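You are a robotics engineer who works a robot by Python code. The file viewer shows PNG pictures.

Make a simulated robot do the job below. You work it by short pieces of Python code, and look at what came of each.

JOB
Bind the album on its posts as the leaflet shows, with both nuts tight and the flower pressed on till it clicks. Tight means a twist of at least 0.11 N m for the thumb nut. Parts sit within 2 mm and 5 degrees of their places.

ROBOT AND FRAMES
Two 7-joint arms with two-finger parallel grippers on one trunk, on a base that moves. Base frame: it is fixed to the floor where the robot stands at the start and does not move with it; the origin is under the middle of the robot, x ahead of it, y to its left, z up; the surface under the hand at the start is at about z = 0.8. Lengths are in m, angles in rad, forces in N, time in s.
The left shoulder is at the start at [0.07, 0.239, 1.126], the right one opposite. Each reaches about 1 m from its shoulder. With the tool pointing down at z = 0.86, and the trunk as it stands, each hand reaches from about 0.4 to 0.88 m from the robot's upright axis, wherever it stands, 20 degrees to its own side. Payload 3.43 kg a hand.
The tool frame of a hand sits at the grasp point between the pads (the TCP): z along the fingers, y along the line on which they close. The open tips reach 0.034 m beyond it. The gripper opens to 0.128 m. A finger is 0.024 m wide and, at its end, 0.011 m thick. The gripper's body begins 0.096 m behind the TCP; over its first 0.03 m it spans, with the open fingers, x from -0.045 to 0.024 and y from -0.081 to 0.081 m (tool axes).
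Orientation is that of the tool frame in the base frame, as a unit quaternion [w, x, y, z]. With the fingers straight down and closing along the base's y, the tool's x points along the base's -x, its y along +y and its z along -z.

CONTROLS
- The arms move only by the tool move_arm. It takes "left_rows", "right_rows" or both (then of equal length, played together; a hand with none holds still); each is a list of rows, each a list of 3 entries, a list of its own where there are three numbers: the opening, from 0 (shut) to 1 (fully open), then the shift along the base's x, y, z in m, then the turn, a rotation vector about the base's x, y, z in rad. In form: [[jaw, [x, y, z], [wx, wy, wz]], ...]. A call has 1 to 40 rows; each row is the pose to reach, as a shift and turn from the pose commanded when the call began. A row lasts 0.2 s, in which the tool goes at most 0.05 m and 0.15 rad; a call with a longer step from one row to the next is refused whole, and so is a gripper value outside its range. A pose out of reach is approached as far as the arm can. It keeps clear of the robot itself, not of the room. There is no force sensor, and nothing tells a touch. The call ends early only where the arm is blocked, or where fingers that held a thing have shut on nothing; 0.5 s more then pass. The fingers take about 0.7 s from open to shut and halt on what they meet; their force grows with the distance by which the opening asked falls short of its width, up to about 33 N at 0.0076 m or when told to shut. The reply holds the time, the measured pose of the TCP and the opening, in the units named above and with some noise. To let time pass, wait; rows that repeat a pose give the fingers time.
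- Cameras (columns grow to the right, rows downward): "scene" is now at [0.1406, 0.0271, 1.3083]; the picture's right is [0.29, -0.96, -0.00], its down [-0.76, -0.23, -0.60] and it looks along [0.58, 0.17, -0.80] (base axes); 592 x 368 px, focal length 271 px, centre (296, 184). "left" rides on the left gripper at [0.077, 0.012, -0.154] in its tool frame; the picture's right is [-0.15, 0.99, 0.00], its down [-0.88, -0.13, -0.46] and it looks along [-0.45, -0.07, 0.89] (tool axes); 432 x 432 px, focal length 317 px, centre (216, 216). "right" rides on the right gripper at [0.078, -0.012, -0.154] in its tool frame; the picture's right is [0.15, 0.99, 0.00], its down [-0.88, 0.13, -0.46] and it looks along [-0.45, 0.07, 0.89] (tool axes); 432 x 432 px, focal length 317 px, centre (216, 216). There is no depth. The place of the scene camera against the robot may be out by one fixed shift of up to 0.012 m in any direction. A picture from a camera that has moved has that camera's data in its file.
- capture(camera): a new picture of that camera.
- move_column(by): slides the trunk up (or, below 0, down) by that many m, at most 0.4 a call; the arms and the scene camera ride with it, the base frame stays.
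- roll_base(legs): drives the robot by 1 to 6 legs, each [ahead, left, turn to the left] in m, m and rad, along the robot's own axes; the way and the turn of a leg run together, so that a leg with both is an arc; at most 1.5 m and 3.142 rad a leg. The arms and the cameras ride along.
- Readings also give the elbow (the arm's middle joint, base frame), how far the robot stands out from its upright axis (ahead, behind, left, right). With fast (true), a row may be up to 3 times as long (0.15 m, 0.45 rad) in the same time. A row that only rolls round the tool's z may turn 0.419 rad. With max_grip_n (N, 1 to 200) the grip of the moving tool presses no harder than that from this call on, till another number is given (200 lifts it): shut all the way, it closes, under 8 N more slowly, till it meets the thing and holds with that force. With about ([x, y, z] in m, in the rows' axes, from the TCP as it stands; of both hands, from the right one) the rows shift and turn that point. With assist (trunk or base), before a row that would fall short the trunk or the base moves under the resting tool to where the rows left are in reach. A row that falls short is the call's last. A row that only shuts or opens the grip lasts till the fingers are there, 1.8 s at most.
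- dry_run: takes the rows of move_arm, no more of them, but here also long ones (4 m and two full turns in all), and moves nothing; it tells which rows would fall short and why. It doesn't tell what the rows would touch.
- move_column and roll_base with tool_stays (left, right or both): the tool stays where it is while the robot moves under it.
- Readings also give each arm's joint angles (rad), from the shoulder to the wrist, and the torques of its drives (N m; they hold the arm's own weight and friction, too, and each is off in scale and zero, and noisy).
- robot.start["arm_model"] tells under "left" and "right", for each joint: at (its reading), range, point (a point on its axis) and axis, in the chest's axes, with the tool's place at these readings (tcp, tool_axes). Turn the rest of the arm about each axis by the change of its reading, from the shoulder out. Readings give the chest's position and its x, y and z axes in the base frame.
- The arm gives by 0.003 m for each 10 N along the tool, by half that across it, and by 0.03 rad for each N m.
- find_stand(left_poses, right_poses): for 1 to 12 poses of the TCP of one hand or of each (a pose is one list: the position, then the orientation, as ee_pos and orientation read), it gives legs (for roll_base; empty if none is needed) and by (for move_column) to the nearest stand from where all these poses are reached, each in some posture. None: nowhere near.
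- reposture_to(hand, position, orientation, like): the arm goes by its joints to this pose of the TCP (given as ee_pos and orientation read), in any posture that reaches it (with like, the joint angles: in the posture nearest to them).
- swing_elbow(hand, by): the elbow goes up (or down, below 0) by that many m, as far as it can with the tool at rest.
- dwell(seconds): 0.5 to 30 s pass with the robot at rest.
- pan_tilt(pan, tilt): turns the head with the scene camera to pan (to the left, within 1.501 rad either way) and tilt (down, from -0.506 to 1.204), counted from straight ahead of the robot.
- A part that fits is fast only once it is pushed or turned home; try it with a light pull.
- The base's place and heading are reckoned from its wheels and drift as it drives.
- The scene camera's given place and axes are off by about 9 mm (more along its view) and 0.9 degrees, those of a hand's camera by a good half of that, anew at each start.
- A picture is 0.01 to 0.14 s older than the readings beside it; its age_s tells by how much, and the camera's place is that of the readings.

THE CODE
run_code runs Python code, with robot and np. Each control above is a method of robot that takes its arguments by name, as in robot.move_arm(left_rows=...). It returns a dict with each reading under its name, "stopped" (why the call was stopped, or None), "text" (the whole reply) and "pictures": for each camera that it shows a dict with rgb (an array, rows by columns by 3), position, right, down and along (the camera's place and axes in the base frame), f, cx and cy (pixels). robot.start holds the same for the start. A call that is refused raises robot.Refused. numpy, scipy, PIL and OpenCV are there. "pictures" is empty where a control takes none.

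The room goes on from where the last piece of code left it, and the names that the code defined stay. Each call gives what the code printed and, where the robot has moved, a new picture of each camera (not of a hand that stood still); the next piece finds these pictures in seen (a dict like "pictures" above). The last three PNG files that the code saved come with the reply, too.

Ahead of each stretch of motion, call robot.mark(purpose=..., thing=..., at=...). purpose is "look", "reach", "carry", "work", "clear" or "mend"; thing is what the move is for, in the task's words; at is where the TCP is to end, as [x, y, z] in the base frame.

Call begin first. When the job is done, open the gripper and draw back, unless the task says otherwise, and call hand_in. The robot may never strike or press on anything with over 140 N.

Request:
begin()

```text
The code runs in /workdir/runs/start0.
time: 0.0
left_ee_pos: [0.4648, 0.3393, 1.1251]
left_orientation: [0.001, -0.001, 1.0, 0.0]
left_finger_gap: 0.1278
left_joint angles: [1.873, 1.037, -1.244, 2.026, 1.997, -2.011, 1.112]
left_joint torques: [14.43, -5.06, 7.18, -4.3, -0.12, 0.09, 0.51]
left_elbow: [0.2983, 0.5946, 1.2098]
right_ee_pos: [0.5134, -0.0878, 1.0798]
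right_orientation: [0.0, 0.0, 1.0, -0.001]
right_finger_gap: 0.1282
right_joint angles: [1.723, 0.457, -1.22, 1.902, -1.295, 1.913, -1.625]
right_joint torques: [32.63, -1.26, 9.87, -0.38, -0.01, -0.03, 0.06]
right_elbow: [0.4618, -0.4033, 1.1964]
trunk travel left (down, up): [-0.606, 0.334]
robot x, y, heading: [-0.0022, 0.0001, 0.002]
stands out: [0.569, 0.299, 0.674, 0.475]
chest position: [0.0046, 0.0013, 1.1254]
chest axes: [[1.0, 0.0, -0.0039], [0.0, 1.0, -0.001], [0.0039, 0.001, 1.0]]
head pan, tilt: [0.293, 0.92]
at 0 s; pictures: scene, right, left
```

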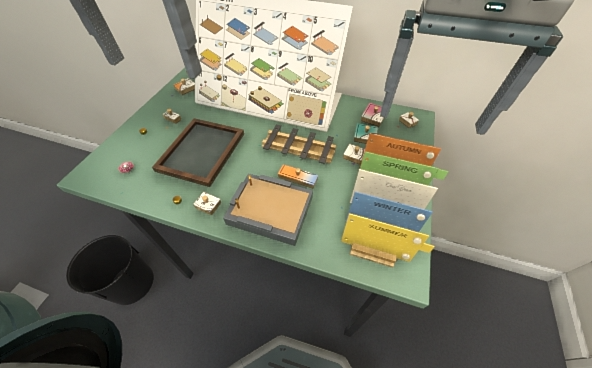

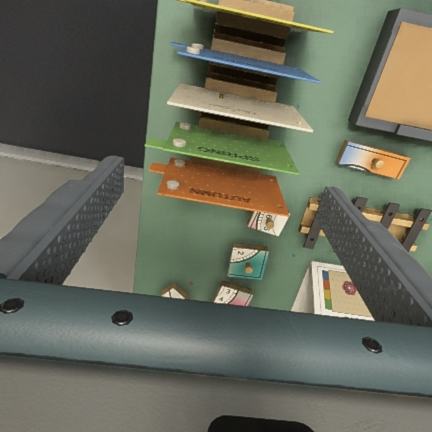

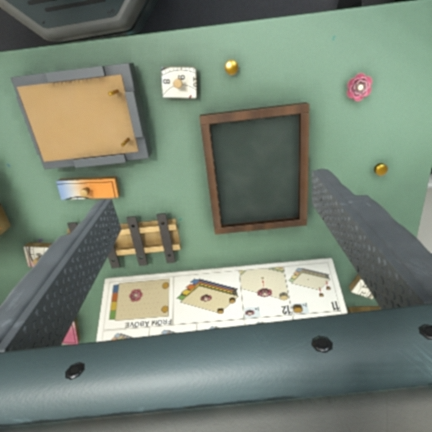

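```python
from PIL import Image
import cv2, json
def show(p,name,box=None,s=3):
    im=Image.fromarray(np.asarray(p['rgb'] if isinstance(p,dict) else p).astype('uint8'))
    if box: im=im.crop(box)
    im=im.resize((int(im.width*s),int(im.height*s)),Image.LANCZOS)
    im.save(name)
P=robot.start['pictures']
print(robot.start.keys())
for k,p in P.items(): print(k,{a:b for a,b in p.items() if a!='rgb'})
print(robot.start['arm_model'])
show(P['scene'],'a.png',None,2.5)
show(P['scene'],'b.png',(180,0,370,140),7)
show(P['left'],'c.png',None,3)
```

```text
dict_keys(['stopped', 'text', 'time', 'left_ee_pos', 'left_orientation', 'left_finger_gap', 'left_joint angles', 'left_joint torques', 'left_elbow', 'right_ee_pos', 'right_orientation', 'right_finger_gap', 'right_joint angles', 'right_joint torques', 'right_elbow', 'trunk travel left (down, up)', 'robot x, y, heading', 'stands out', 'chest position', 'chest axes', 'head pan, tilt', 'pictures', 'arm_model'])
scene {'position': array([0.1406, 0.0271, 1.3083]), 'right': array([ 2.889e-01, -9.573e-01, -2.000e-04]), 'down': array([-0.7643, -0.2306, -0.6023]), 'along': array([ 0.5765,  0.1741, -0.7983]), 'f': 270.6, 'cx': 296.0, 'cy': 184.0, 'age_s': 0.022}
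right {'position': array([ 0.4376, -0.1005,  1.2339]), 'right': array([-1.458e-01,  9.893e-01, -5.000e-04]), 'down': array([0.8812, 0.1301, 0.4545]), 'along': array([ 0.4496,  0.0658, -0.8908]), 'f': 317.4, 'cx': 216.0, 'cy': 216.0, 'age_s': 0.024}
left {'position': array([0.3878, 0.351 , 1.2814]), 'right': array([ 1.464e-01,  9.892e-01, -7.000e-04]), 'down': array([ 0.8807, -0.13  ,  0.4557]), 'along': array([ 0.4506, -0.0674, -0.8901]), 'f': 317.4, 'cx': 216.0, 'cy': 216.0, 'age_s': 0.037}
{'left': {'at': [1.87309, 1.0376, -1.24442, 2.0258, 1.99735, -2.01044, 1.11108], 'range': [[-1.15192, 2.96706], [-0.40143, 2.56563], [-2.56563, 2.56563], [0.03491, 2.51327], [-2.86234, 2.86234], [-2.00713, 2.00713], [-3.00197, 3.00197]], 'point': [[0.0656, 0.1622, 0.0008], [0.0656, 0.2383, 0.0009], [0.1279, 0.349, 0.0207], [0.2955, 0.5914, 0.0848], [0.3625, 0.5224, 0.1433], [0.4537, 0.3367, 0.2411], [0.4541, 0.3367, 0.1861]], 'axis': [[0.0, -1.0, -0.001], [-0.3014, -0.001, 0.9535], [-0.4847, -0.861, -0.1541], [0.5487, -0.1621, -0.8201], [-0.3989, 0.8114, -0.4273], [-0.8959, -0.4441, -0.0071], [-0.0072, -0.0015, 1.0]], 'slides': [False, False, False, False, False, False, False], 'tcp': [0.4554, 0.337, 0.0051], 'tool_axes': [[-1.0, -0.0005, -0.0072], [-0.0005, 1.0, 0.0015], [0.0072, 0.0015, -1.0]]}, 'right': {'at': [1.72177, 0.45763, -1.22086, 1.90276, -1.29591, 1.91288, -1.6249], 'range': [[-1.15192, 2.96706], [-0.40143, 2.56563], [-2.56563, 2.56563], [0.03491, 2.51327], [-2.86234, 2.86234], [-2.00713, 2.00713], [-3.00197, 3.00197]], 'point': [[0.0656, -0.1644, 0.0005], [0.0656, -0.2406, 0.0004], [0.1796, -0.2974, 0.0181], [0.457, -0.4024, 0.0726], [0.4934, -0.3058, 0.1175], [0.5046, -0.0905, 0.1945], [0.5049, -0.0905, 0.1395]], 'axis': [[0.0, -1.0, -0.001], [0.1542, 0.001, -0.988], [0.8864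, -0.4419, 0.1379], [-0.2946, -0.3085, 0.9045], [0.0487, 0.9404, 0.3366], [-0.9985, 0.0541, -0.0066], [0.0067, 0.0009, -1.0]], 'slides': [False, False, False, False, False, False, False], 'tcp': [0.5061, -0.0903, -0.0415], 'tool_axes': [[-1.0, 0.0, -0.0067], [0.0, 1.0, 0.0009], [0.0067, 0.0009, -1.0]]}}
at 0 s; pictures: a.png, b.png, c.png
```

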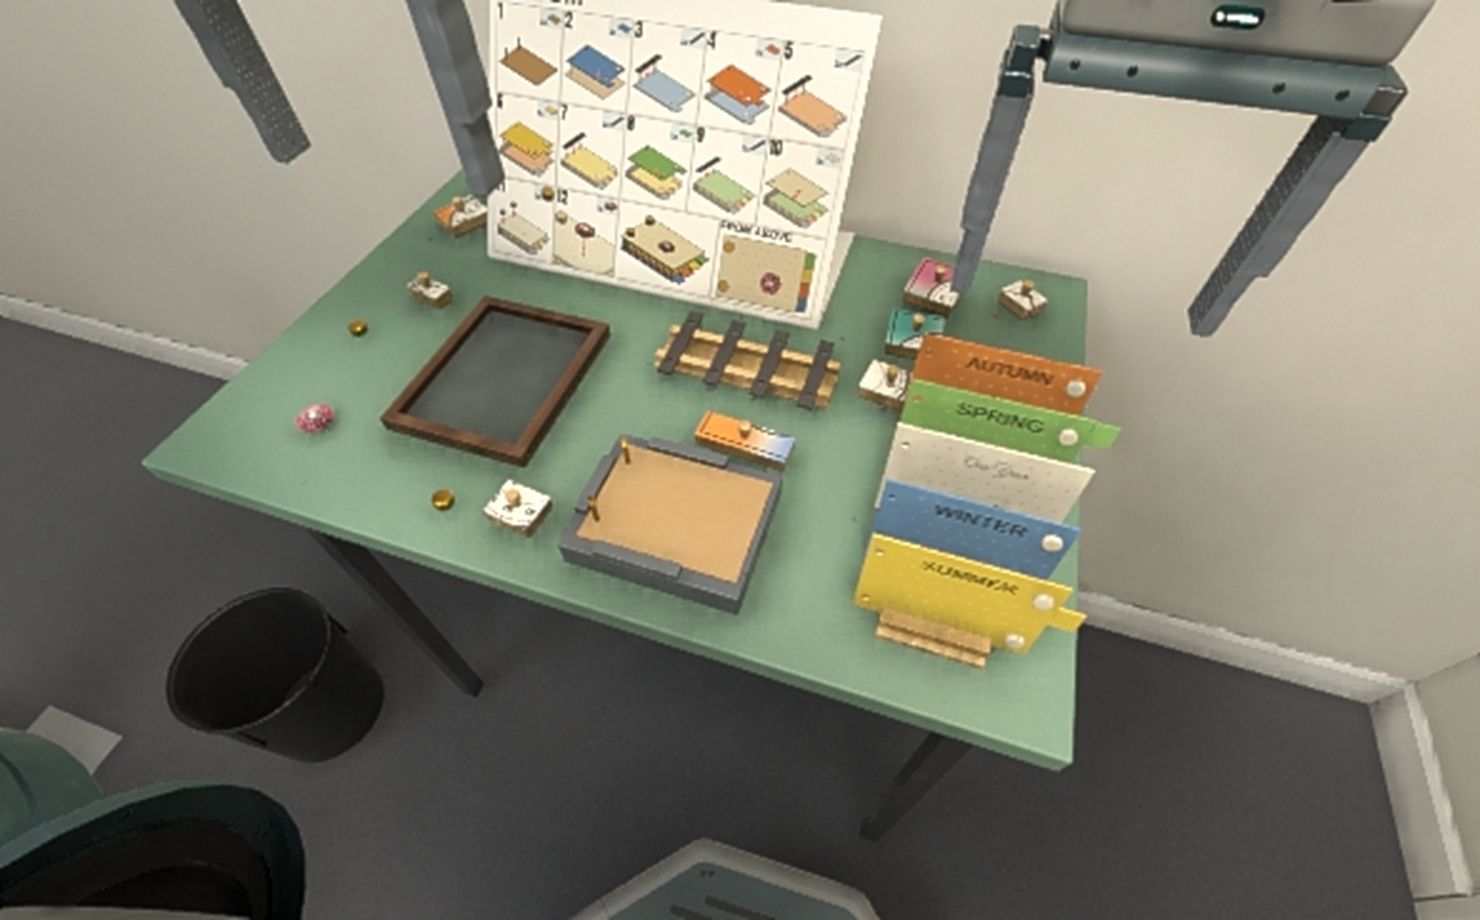

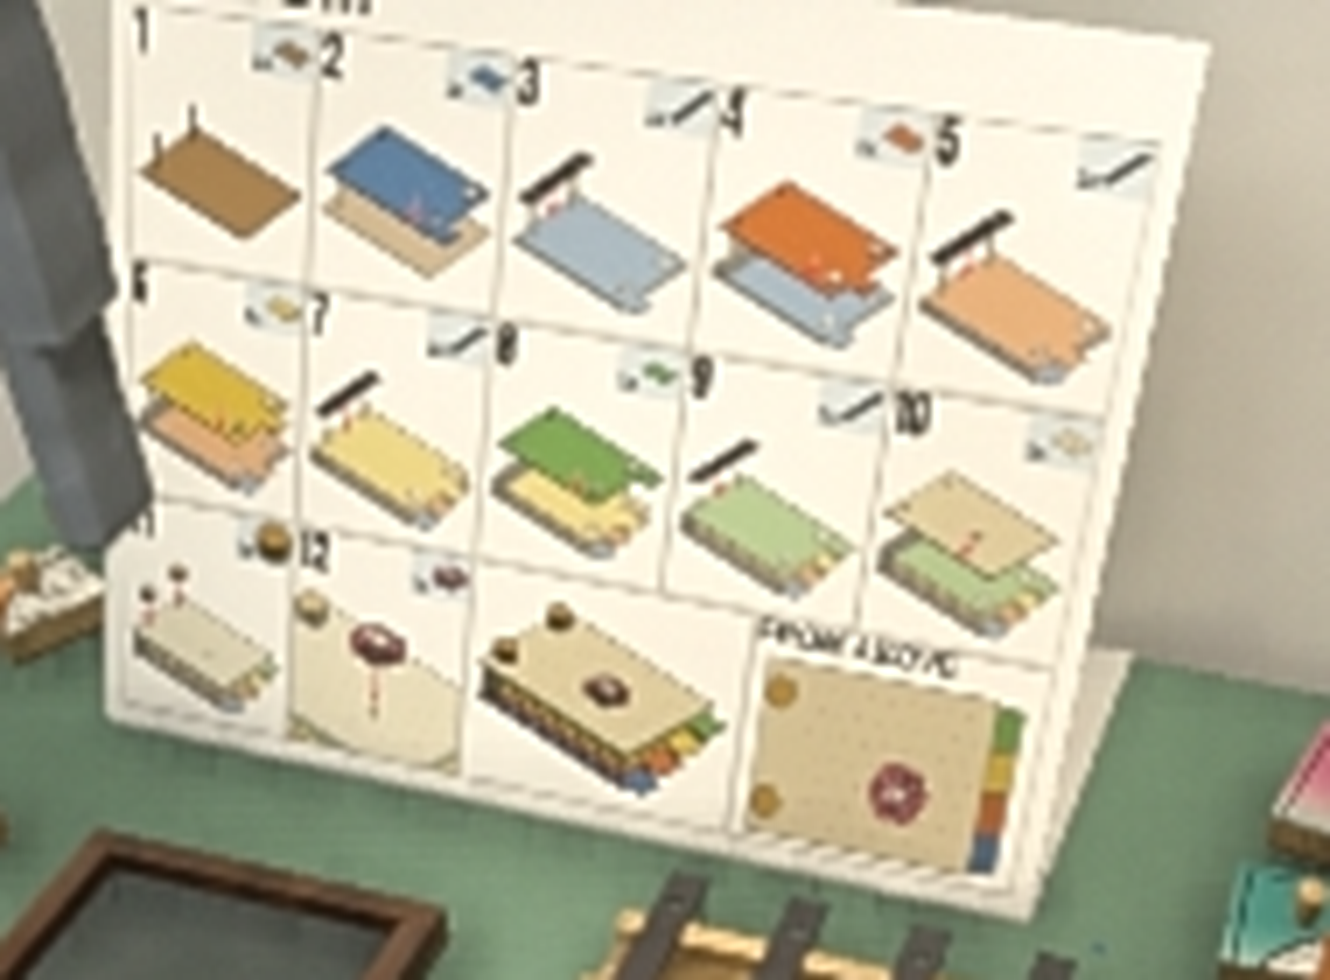

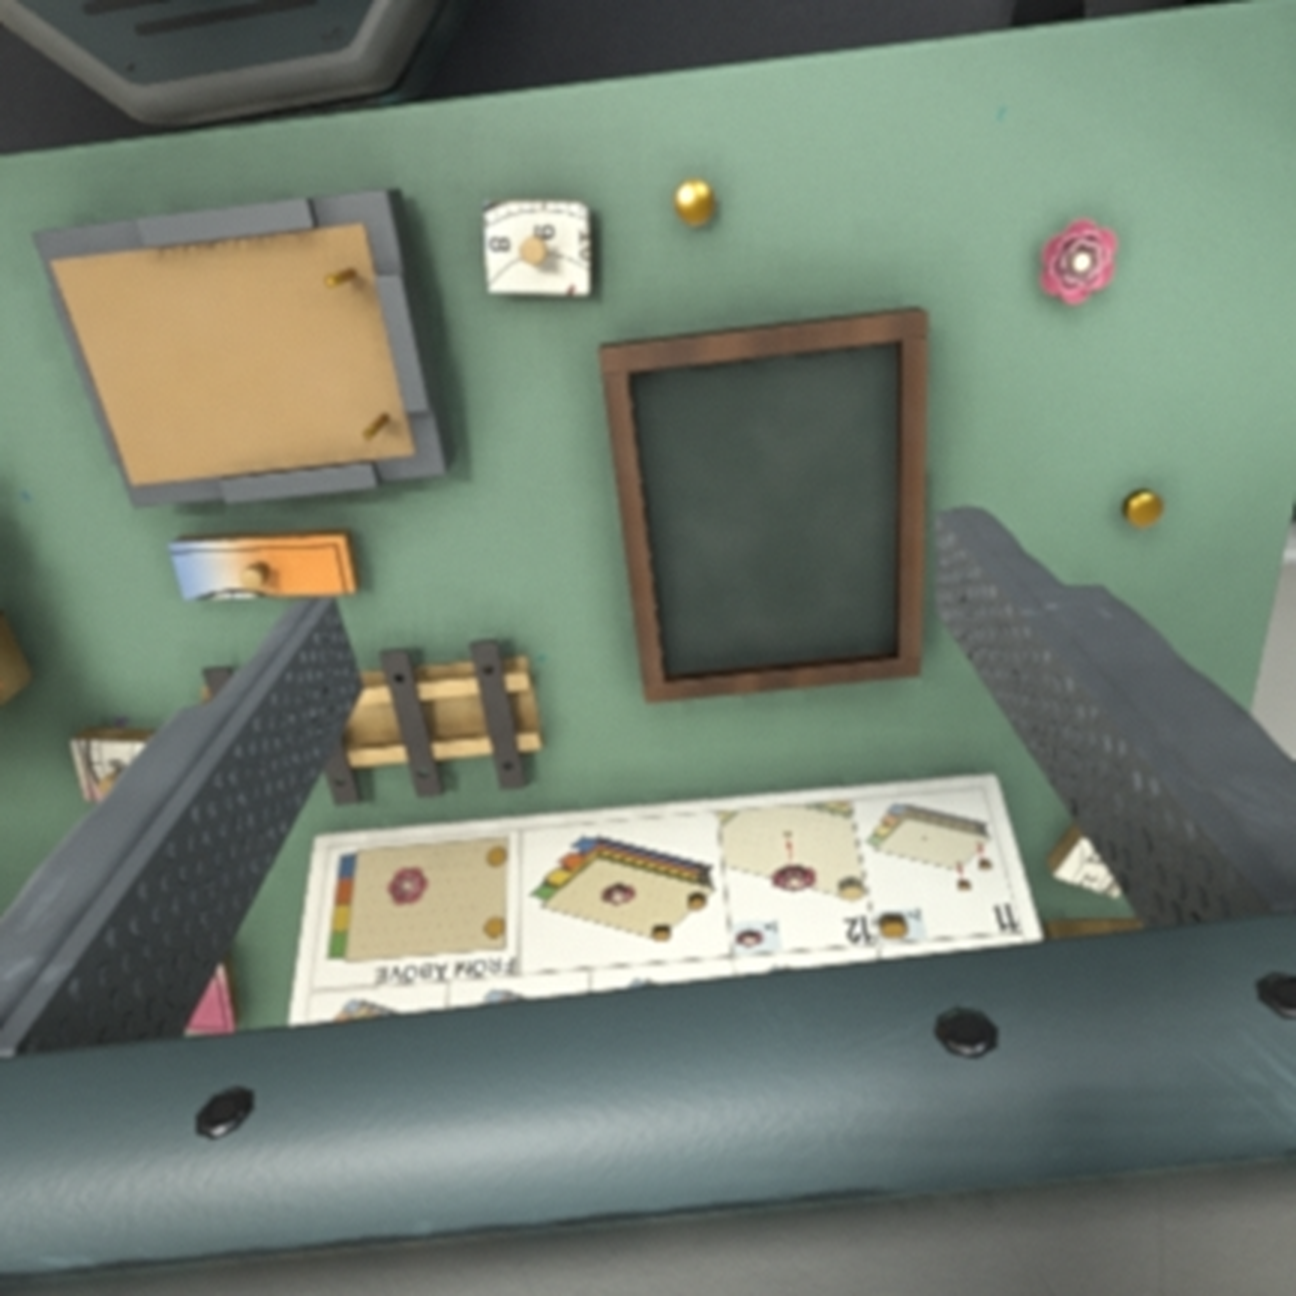

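```python
def cap(cam,n=6):
    ims=[];ps=[]
    for i in range(n):
        r=robot.capture(camera=cam); p=r['pictures'][cam]; ims.append(p['rgb'].astype(float)); ps.append(p)
    q=dict(ps[-1]); q['rgb']=np.mean(ims,0)
    for k in ('position','right','down','along'): q[k]=np.mean([p[k] for p in ps],0)
    return q
S0=cap('scene');R0=cap('right');L0=cap('left')
r=robot.capture(camera='scene');print(r['text'])
show(S0,'a.png',(325,115,455,280),8)
show(S0,'b.png',(205,115,345,255),9)
show(R0,'c.png',(130,0,432,310),4.5)
```

```text
taken
at 0 s; pictures: a.png, b.png, c.png
```

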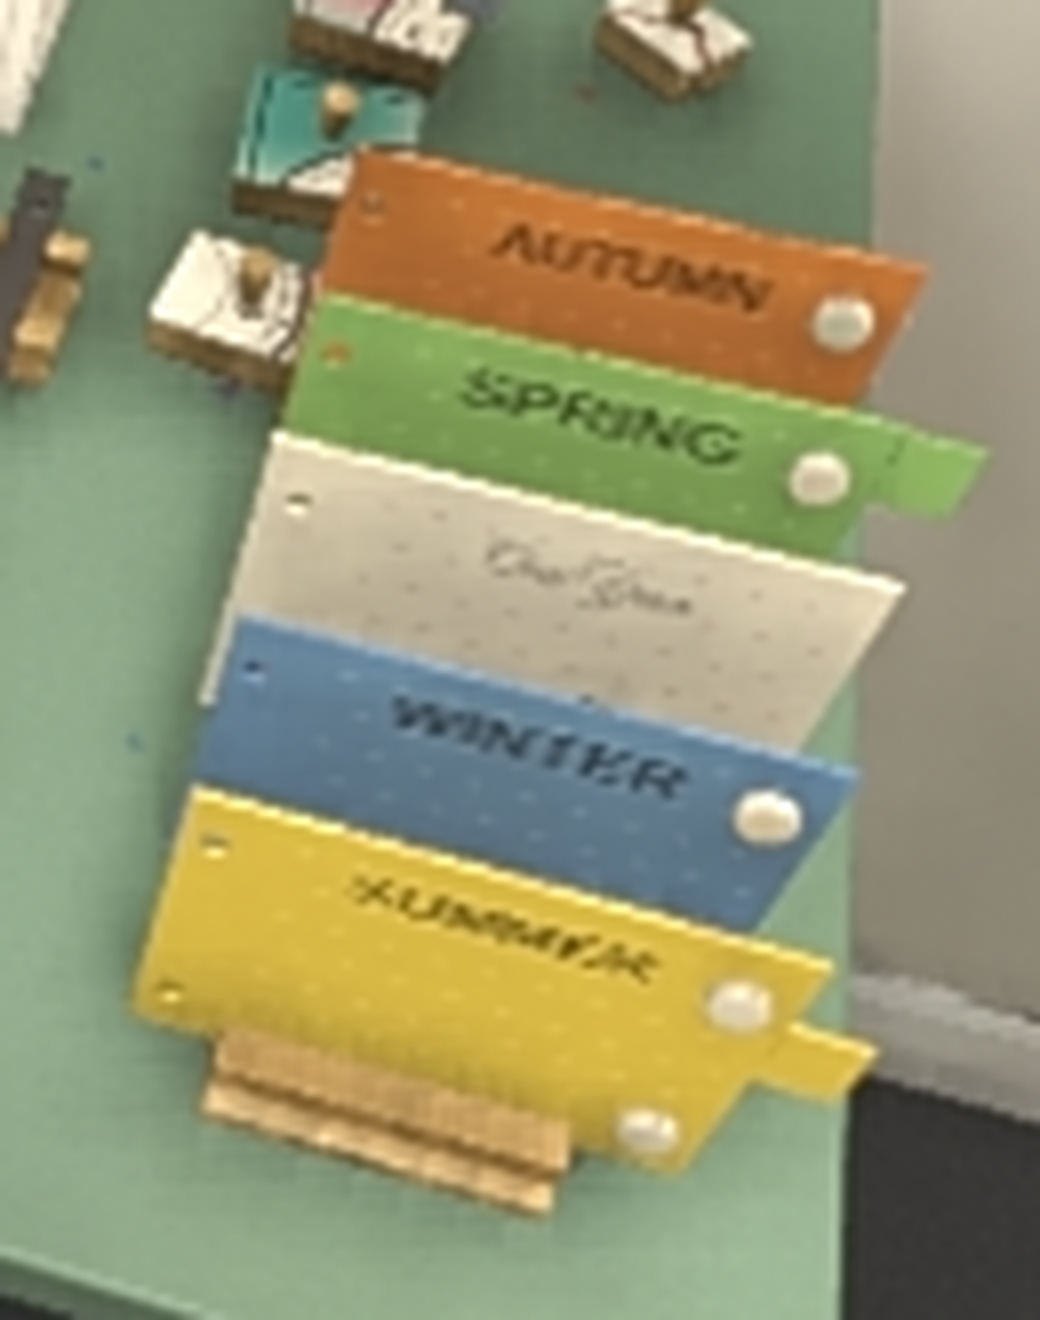

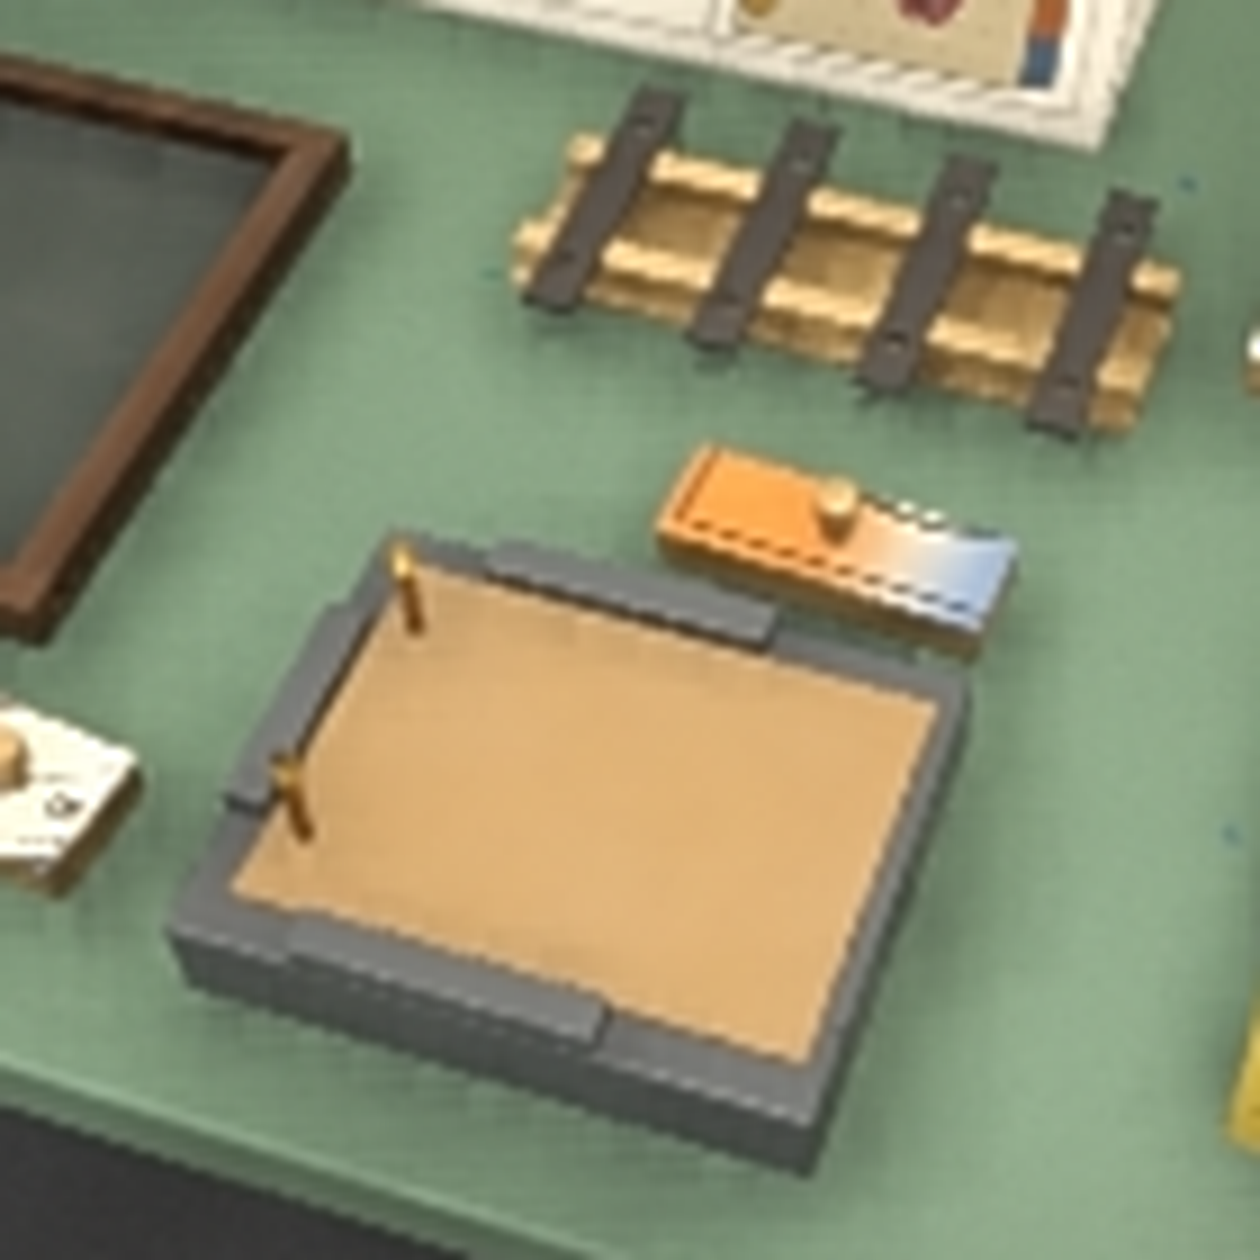

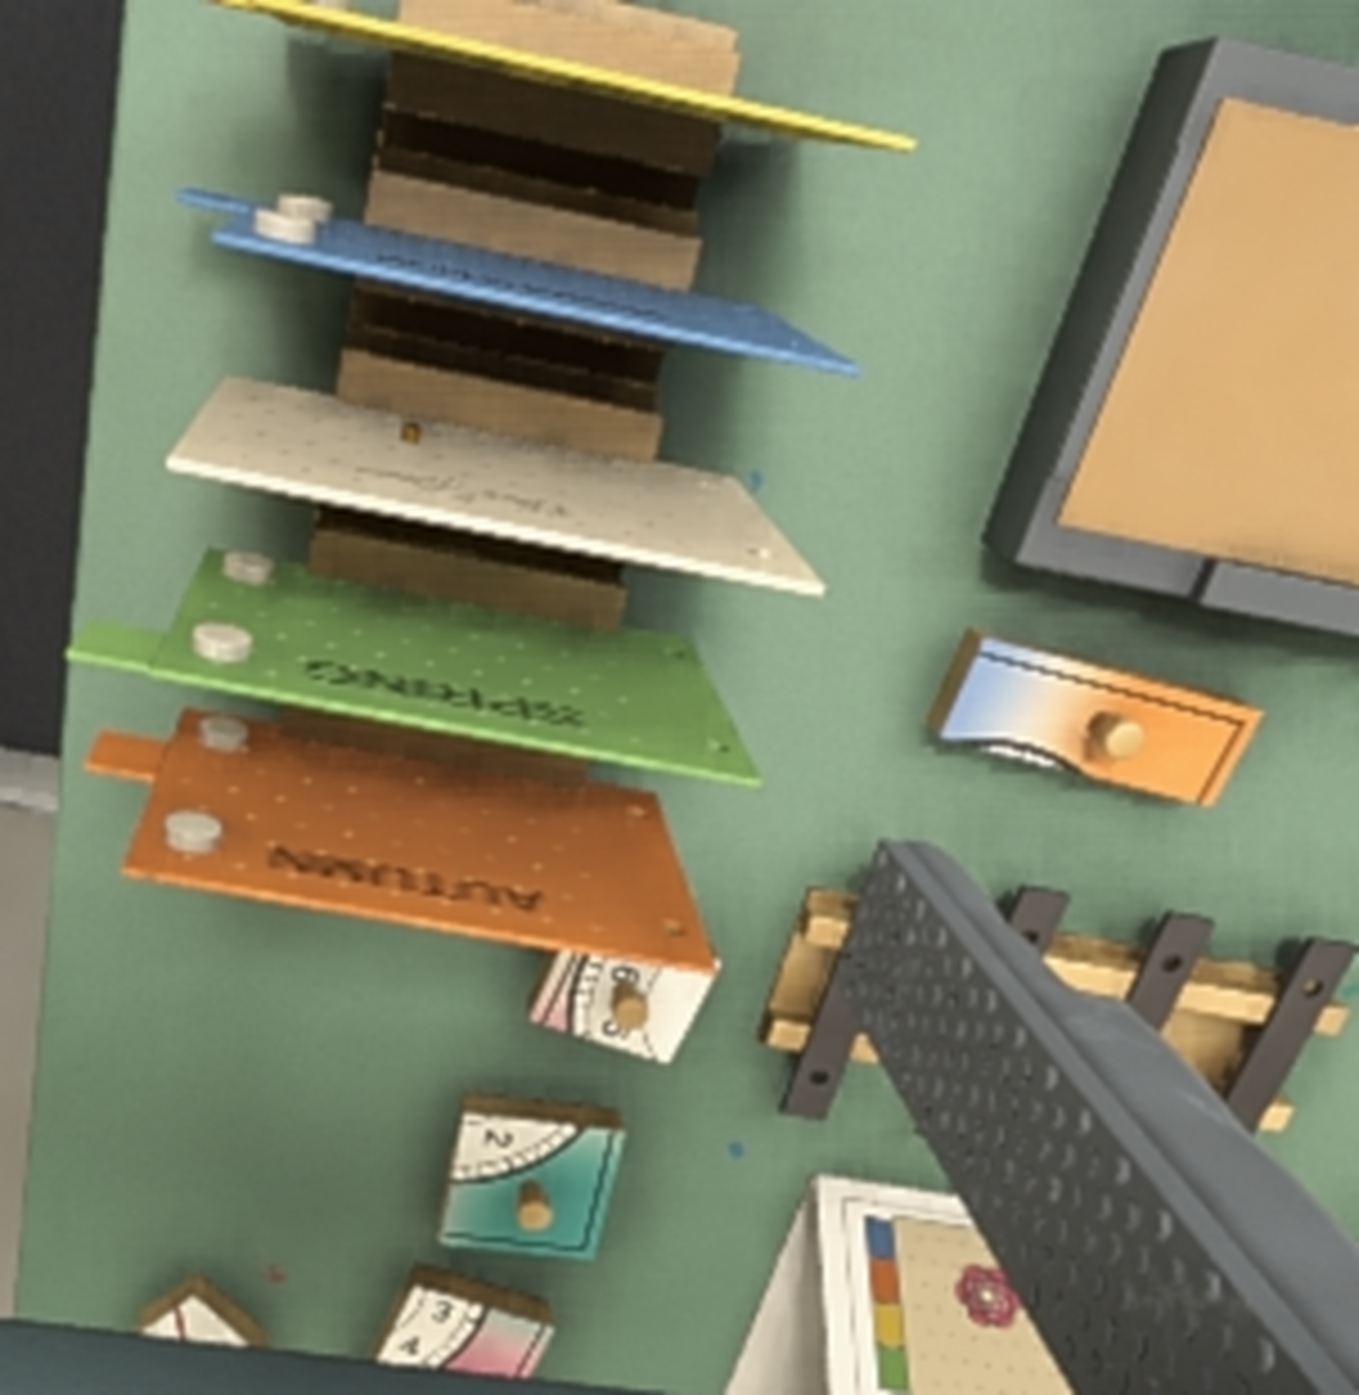

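```python
from scipy.spatial.transform import Rotation as Rot
np.set_printoptions(precision=4,suppress=True,linewidth=150)
def ray(p,u,v):
    d=p['along']+p['right']*(u-p['cx'])/p['f']+p['down']*(v-p['cy'])/p['f']
    return np.array(p['position']),d/np.linalg.norm(d)
def onz(p,u,v,z):
    o,d=ray(p,u,v); return o+d*(z-o[2])/d[2]
def tri(*obs):
    A=np.zeros((3,3));b=np.zeros(3);rs=[]
    for p,u,v in obs:
        o,d=ray(p,u,v);M=np.eye(3)-np.outer(d,d);A+=M;b+=M@o;rs.append((o,M))
    x=np.linalg.solve(A,b); return x,[round(float(np.linalg.norm(M@(x-o)))*1000,1) for o,M in rs]
def proj(p,X):
    d=np.asarray(X)-p['position']; z=d@p['along']
    return np.stack([p['cx']+p['f']*(d@p['right'])/z,p['cy']+p['f']*(d@p['down'])/z],-1)
sa=lambda x,y:(S0,325+x/8,115+y/8)
sb=lambda x,y:(S0,205+x/9,115+y/9)
rc=lambda x,y:(R0,130+x/4.5,y/4.5)
lc=lambda x,y:(L0,x/3,y/3)
s25=lambda x,y:(S0,x/2.5,y/2.5)
pts={'back NR':[sb(806,1063),rc(1225,98),lc(52,262)],
'back FR':[sb(938,708),rc(1058,524),lc(133,485)],
'back NL':[sb(230,888),lc(364,224)],
'back FL':[sb(400,565),lc(414,455)],
'postN base':[sb(305,838),lc(352,276)],'postN top':[sb(287,768),lc(330,281)],
'postF base':[sb(416,632),lc(386,418)],'postF top':[sb(401,555),lc(367,435)],
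'jig NR top':[sb(820,1120),rc(1218,38),lc(35,235)],
'jig NR bot':[sb(812,1175),rc(1162,50)],
'or TL':[sa(362,148),rc(718,964)],'or TR':[sa(930,265),rc(124,873)],
'gr TL':[sa(315,292),rc(760,782)],'gr tab':[sa(990,450),rc(68,655)],
'cv TL':[sa(277,432),rc(824,590)],'cv TR':[sa(905,583),rc(167,463)],
'bl TL':[sa(240,615),rc(858,372)],'bl TR':[sa(860,770),rc(213,237)],
'ye TL':[sa(196,787),rc(915,145)],
'or hole':[sa(372,205),rc(675,928)],'gr hole':[sa(336,352),rc(720,746)],'cv hole':[sa(298,503),rc(760,552)],
'strip4 far hole':[sb(1127,232),rc(819,1077)],
'strip1 near hole':[sb(567,263),rc(1312,986),lc(490,670)],
'strip2 near hole':[sb(728,305),rc(1172,962),lc(400,678)],
'strip1 far hole':[sb(645,125),lc(508,766)],
'nut1':[s25(442,498),lc(694,201)],'nut2':[s25(358,327),lc(1143,508)],'flower':[s25(316,415),lc(1081,261)],
'knob':[sb(838,495),rc(1122,740),lc(253,577)]}
for k,o in pts.items(): print(k,*tri(*o))
```

```text
back NR [0.3789 0.0939 0.8334] [10.6, 1.3, 11.5]
back FR [0.4793 0.0907 0.8327] [11.7, 1.4, 12.3]
back NL [0.3846 0.232  0.8305] [11.3, 11.3]
back FL [0.4831 0.23   0.835 ] [13.6, 13.6]
postN base [0.4033 0.2213 0.8299] [12.3, 12.3]
postN top [0.4027 0.2205 0.8597] [11.7, 11.7]
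postF base [0.466  0.2198 0.8312] [12.5, 12.5]
postF top [0.4658 0.2192 0.8624] [12.5, 12.5]
jig NR top [0.3676 0.0884 0.8301] [9.6, 1.8, 11.0]
jig NR bot [0.3634 0.0954 0.7885] [0.9, 0.9]
or TL [0.5779 0.0008 0.9312] [1.7, 1.7]
or TR [ 0.575  -0.1381  0.9321] [3.7, 3.7]
gr TL [0.5366 0.0036 0.9185] [2.5, 2.5]
gr tab [ 0.5291 -0.155   0.9215] [3.7, 3.7]
cv TL [0.4917 0.006  0.9158] [1.8, 1.8]
cv TR [ 0.4863 -0.1369  0.9181] [3.7, 3.7]
bl TL [0.448  0.005  0.9006] [1.7, 1.7]
bl TR [ 0.443  -0.1326  0.9044] [3.7, 3.7]
ye TL [0.4044 0.0063 0.893 ] [1.7, 1.7]
or hole [ 0.5783 -0.006   0.9127] [1.9, 1.9]
gr hole [ 0.5331 -0.0045  0.9038] [1.5, 1.5]
cv hole [ 0.4891 -0.0038  0.895 ] [2.3, 2.3]
strip4 far hole [0.6799 0.0927 0.7927] [0.5, 0.5]
strip1 near hole [0.6104 0.2347 0.817 ] [12.5, 2.2, 13.3]
strip2 near hole [0.6079 0.1851 0.8175] [12.9, 2.0, 13.2]
strip1 far hole [0.6692 0.2327 0.8231] [13.4, 13.4]
nut1 [0.3975 0.3754 0.802 ] [11.5, 11.5]
nut2 [0.5778 0.5942 0.7956] [13.4, 13.4]
flower [0.4511 0.5546 0.7947] [10.9, 10.9]
knob [0.5349 0.1319 0.8329] [11.2, 2.1, 11.4]
at 0 s; pictures: none, as the robot has not moved
```

```python
r=robot.capture(camera='left'); print({k:v for k,v in r.items() if k!='pictures'})
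for i in range(4):
    p=robot.capture(camera='left')['pictures']['left']; print(p['position'],p['along'],p['rgb'][200,200])
AM=robot.start['arm_model']
CH=np.array(robot.start['chest position'])
def fk(h,q,ch=CH):
    m=AM[h];R=np.eye(3);t=np.zeros(3);P=[]
    for i in range(7):
        a=np.array(m['axis'][i]);a/=np.linalg.norm(a);p=np.array(m['point'][i])
        P.append(R@p+t+ch)
        Ri=Rot.from_rotvec(a*(q[i]-m['at'][i])).as_matrix()
        t=t+R@(p-Ri@p);R=R@Ri
    return R@np.array(m['tcp'])+t+ch,R@np.array(m['tool_axes']).T,np.array(P)
def RM(x,z):
    x=np.array(x,float);z=np.array(z,float);z/=np.linalg.norm(z);x-=z*(x@z);x/=np.linalg.norm(x)
    return np.stack([x,np.cross(z,x),z],1)
def q2R(q): return Rot.from_quat([q[1],q[2],q[3],q[0]]).as_matrix()
def R2q(R):
    q=Rot.from_matrix(R).as_quat();return [q[3],q[0],q[1],q[2]]
CMD={h:[np.array(robot.start[h+'_ee_pos']),q2R(robot.start[h+'_orientation']),1.0] for h in('left','right')}
def row(h,p,R,j):
    p0,R0_,_=CMD[h]
    return [float(j),[float(v) for v in np.array(p)-p0],[float(v) for v in Rot.from_matrix(R@R0_.T).as_rotvec()]]
Rside=RM([0,0,1],[0,1,0]);Rflat=RM([1,0,0],[0,1,0])
Ldown=RM([0,1,0],[0,0,-1])
print(robot.dry_run(right_rows=[row('right',[0.45,-0.25,1.0],Rside,.3),row('right',[0.445,-0.22,0.86],Rside,.3),row('right',[0.445,-0.14,0.86],Rside,.3),row('right',[0.445,-0.14,1.02],Rside,.3),row('right',[0.445,0.05,1.04],Rflat,.3)])['text'])
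print(robot.dry_run(left_rows=[row('left',[0.44,0.16,1.13],Ldown,1),row('left',[0.44,0.12,1.07],Ldown,1),row('left',[0.43,0.16,0.87],Ldown,1),row('left',[0.64,0.09,0.85],Ldown,1)])['text'])
```

```text
{'stopped': None, 'text': 'taken', 'taken': ''}
[0.3878 0.351  1.2814] [ 0.4506 -0.0674 -0.8901] [122 150 125]
[0.3878 0.351  1.2814] [ 0.4506 -0.0674 -0.8901] [117 143 120]
[0.3878 0.351  1.2814] [ 0.4506 -0.0674 -0.8901] [123 152 128]
[0.3878 0.351  1.2814] [ 0.4506 -0.0674 -0.8901] [124 153 127]
every row is in reach
every row is in reach
at 0 s; pictures: scene
```

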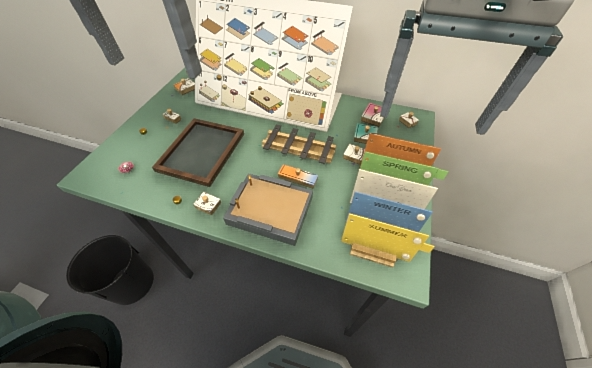

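```python
from scipy.spatial.transform import Slerp
from scipy.ndimage import gaussian_filter1d
LOG=[];V={}
def dense(h,wps,vp,vr,blend):
    W=[CMD[h]]+[[np.array(p,float),R,j] for p,R,j in wps]
    T=[0.]
    for a,b in zip(W[:-1],W[1:]):
        T.append(T[-1]+max(np.linalg.norm(b[0]-a[0])/vp,Rot.from_matrix(b[1]@a[1].T).magnitude()/vr,1e-3))
    T=np.array(T);sl=Slerp(T,Rot.from_matrix([w[1] for w in W]));PP=np.array([w[0] for w in W]);J=[w[2] for w in W]
    def f(s):
        t=min(s*T[-1],T[-1]);b=min(blend,t,T[-1]-t);ts=np.clip(t+np.linspace(-b,b,9),0,T[-1])
        p=np.array([np.interp(ts,T,PP[:,k]).mean() for k in range(3)])
        return p,sl(ts).mean().as_matrix(),float(np.interp(t,T,J))
    return f,T[-1]
def plan(left=None,right=None,vp=0.04,vr=0.125,blend=0.8):
    F={h:dense(h,w,vp,vr,blend) for h,w in(('left',left),('right',right)) if w}
    T=max(t for f,t in F.values())
    if T<=1.0: w=np.array([1.])
    elif T<=2.5: w=np.ones(int(np.ceil(T)))
    else: w=np.array([.55]+[1]*int(np.ceil(T-1.0))+[.45])
    S=np.cumsum(w)/w.sum();S[-1]=1
    return {h:[f(s) for s in S] for h,(f,t) in F.items()}
def play(pl,dry=False,quiet=False,**kw):
    global last
    a={h+'_rows':[row(h,*x) for x in v] for h,v in pl.items()}
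    if dry: return robot.dry_run(**a)['text']
    r=robot.move_arm(**a,**kw);last=r
    for h,v in pl.items(): CMD[h]=[np.array(v[-1][0],float),v[-1][1],v[-1][2]]
    LOG.append(({h:list(CMD[h]) for h in CMD},{k:v for k,v in r.items() if k!='pictures'}))
    if r['stopped']: print('STOPPED',r['text']); raise RuntimeError('stopped')
    if not quiet:
      for h in pl:
        print(h,'t',r['time'],'cmd',CMD[h][0],'err mm',((np.array(r[h+'_ee_pos'])-CMD[h][0])*1000).round(1),'rot',Rot.from_matrix(q2R(r[h+'_orientation'])@CMD[h][1].T).as_rotvec().round(3),'gap',r[h+'_finger_gap'],'q',r[h+'_joint angles'],'elb',r[h+'_elbow'])
    return r
def go(left=None,right=None,vp=0.04,vr=0.125,blend=0.8,**kw):
    return play(plan(left,right,vp,vr,blend),**kw)
def snap(name,cam,n=5):
    p=cap(cam,n);p['cam']=cam
    if cam!='scene':
        p['cmd']=list(CMD[cam]);p['ee']=np.array(last[cam+'_ee_pos']);p['eR']=q2R(last[cam+'_orientation']);p['gap']=last[cam+'_finger_gap']
    V[name]=p;return p
last=robot.start
for n_,c in(('S0','scene'),('L0','left'),('R0','right')): snap(n_,c)
def mid(Ra,Rb,s): return Slerp([0,1],Rot.from_matrix([Ra,Rb]))(s).as_matrix()
robot.mark(purpose='reach',thing='blue page',at=[0.445,-0.14,0.855])
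pl=plan(left=[([0.45,0.24,1.12],mid(CMD['left'][1],Ldown,.5),1)],right=[([0.48,-0.21,1.01],mid(CMD['right'][1],Rside,.5),.6)])
print(play(pl,dry=True))
r=play(pl);print(r['text'])
snap('L1','left');snap('R1','right');snap('S1','scene')
```

```text
every row is in reach
left t 3.8 cmd [0.45 0.24 1.12] err mm [-2.1 -2.2  2.1] rot [ 0.004 -0.001  0.   ] gap 0.1278 q [2.046, 0.869, -1.457, 2.114, 2.087, -1.805, 0.543] elb [0.3373, 0.5448, 1.2687]
right t 3.8 cmd [ 0.48 -0.21  1.01] err mm [-0.  -1.6  2.1] rot [-0.001  0.002  0.003] gap 0.0762 q [1.365, 1.031, -1.162, 1.901, -0.831, 1.468, -1.595] elb [0.3115, -0.5934, 1.0871]
time: 3.8
left_ee_pos: [0.4479, 0.2378, 1.1221]
left_orientation: [0.0, 0.382, 0.924, 0.002]
left_finger_gap: 0.1278
left_joint angles: [2.046, 0.869, -1.457, 2.114, 2.087, -1.805, 0.543]
left_joint torques: [16.07, -5.17, 6.99, -5.44, -0.05, 0.08, 0.44]
left_elbow: [0.3373, 0.5448, 1.2687]
right_ee_pos: [0.48, -0.2116, 1.0121]
right_orientation: [-0.29, 0.288, 0.867, 0.287]
right_finger_gap: 0.0762
right_joint angles: [1.365, 1.031, -1.162, 1.901, -0.831, 1.468, -1.595]
right_joint torques: [26.22, 1.7, 11.08, 0.33, 0.64, -0.38, 0.03]
right_elbow: [0.3115, -0.5934, 1.0871]
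left joints allow a turn about the tool's z of: [3.665, -2.618]
right joints allow a turn about the tool's z of: [5.236, -1.745]
trunk travel left (down, up): [-0.606, 0.334]
robot x, y, heading: [-0.0022, 0.0001, 0.002]
stands out: [0.623, 0.299, 0.618, 0.674]
chest position: [0.0039, -0.0011, 1.1257]
chest axes: [[1.0, 0.0, -0.0035], [0.0, 1.0, 0.0003], [0.0035, -0.0003, 1.0]]
head pan, tilt: [0.293, 0.92]
at 4 s; pictures: scene, right, left
```

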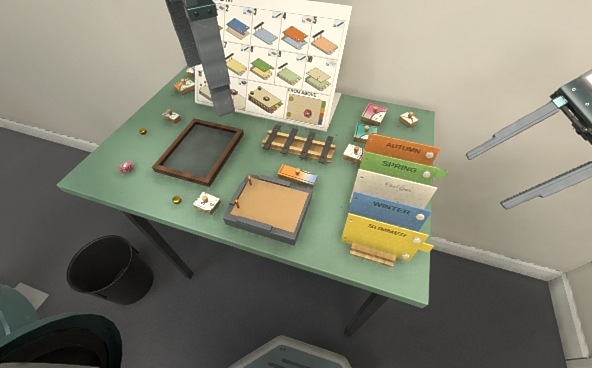

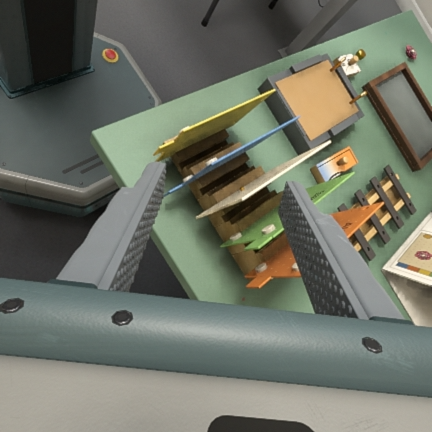

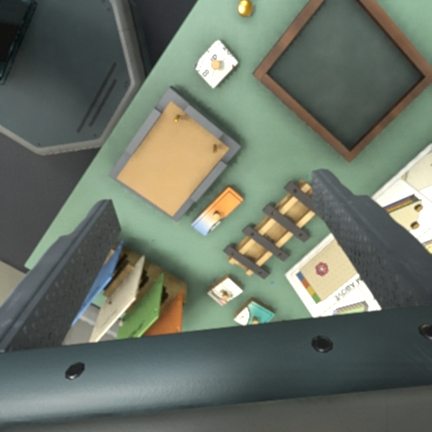

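```python
r=go(left=[([0.44,0.14,1.11],Ldown,1)],right=[([0.445,-0.225,0.87],Rside,.25)])
snap('L2','left');snap('R2','right');snap('S2','scene')
for k,p in V.items():
    if p['cam']!='scene':
        c,Rc,_=p['cmd'];Rw=np.stack([p['right'],p['down'],p['along']],1)
        print(k,Rc.T@(p['position']-c),p['eR'].T@(p['position']-p['ee']),Rot.from_matrix(Rc.T@Rw).as_rotvec(),Rot.from_matrix(p['eR'].T@Rw).as_rotvec())
    else: print(k,p['position'],p['along'],p['right'])
print(r['chest position'],r['chest axes'])
show(V['R2'],'a.png');show(V['L2'],'b.png');show(V['R1'],'c.png')
```

```text
left t 7.2 cmd [0.44 0.14 1.11] err mm [-2.3 -0.9  3.9] rot [ 0.001 -0.001 -0.   ] gap 0.1278 q [1.951, 0.632, -1.353, 2.122, 2.068, -1.768, 0.005] elb [0.4041, 0.4684, 1.2696]
right t 7.2 cmd [ 0.445 -0.225  0.87 ] err mm [ 0.9 -1.1  2.1] rot [-0.001  0.003 -0.001] gap 0.031 q [0.648, 1.241, -1.161, 1.908, -0.162, 0.934, -2.007] elb [0.179, -0.6361, 1.0037]
S0 [0.1406 0.0271 1.3083] [ 0.5765  0.1741 -0.7983] [ 0.2889 -0.9573 -0.0002]
L0 [ 0.0767  0.0119 -0.1565] [ 0.0767  0.0119 -0.1565] [-0.3473 -0.405   1.6841] [-0.3473 -0.405   1.6841]
R0 [ 0.0758 -0.013  -0.1541] [ 0.0758 -0.013  -0.1541] [-0.3899 -0.3346  1.3964] [-0.3899 -0.3346  1.3964]
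L1 [ 0.0775  0.0081 -0.1571] [ 0.078   0.0117 -0.1547] [-0.3497 -0.4007  1.6814] [-0.3494 -0.4054  1.6807]
R1 [ 0.0773 -0.013  -0.1556] [ 0.0767 -0.0132 -0.153 ] [-0.3908 -0.337   1.3965] [-0.3948 -0.3358  1.3974]
S1 [0.1402 0.0254 1.3081] [ 0.5768  0.1752 -0.7979] [ 0.289  -0.9573 -0.0013]
L2 [ 0.0749  0.0096 -0.1564] [ 0.076   0.0121 -0.1524] [-0.3514 -0.4038  1.6817] [-0.3515 -0.406   1.6812]
R2 [ 0.0788 -0.0116 -0.1534] [ 0.0765 -0.0126 -0.1524] [-0.3916 -0.3357  1.3972] [-0.3904 -0.3348  1.3942]
S2 [0.1398 0.0246 1.3091] [ 0.5771  0.1757 -0.7976] [ 0.2889 -0.9573 -0.0019]
[0.0027, -0.0018, 1.1258] [[1.0, 0.0, -0.0032], [0.0, 1.0, 0.001], [0.0032, -0.001, 1.0]]
at 7 s; pictures: scene, right, left, a.png, b.png, c.png
```

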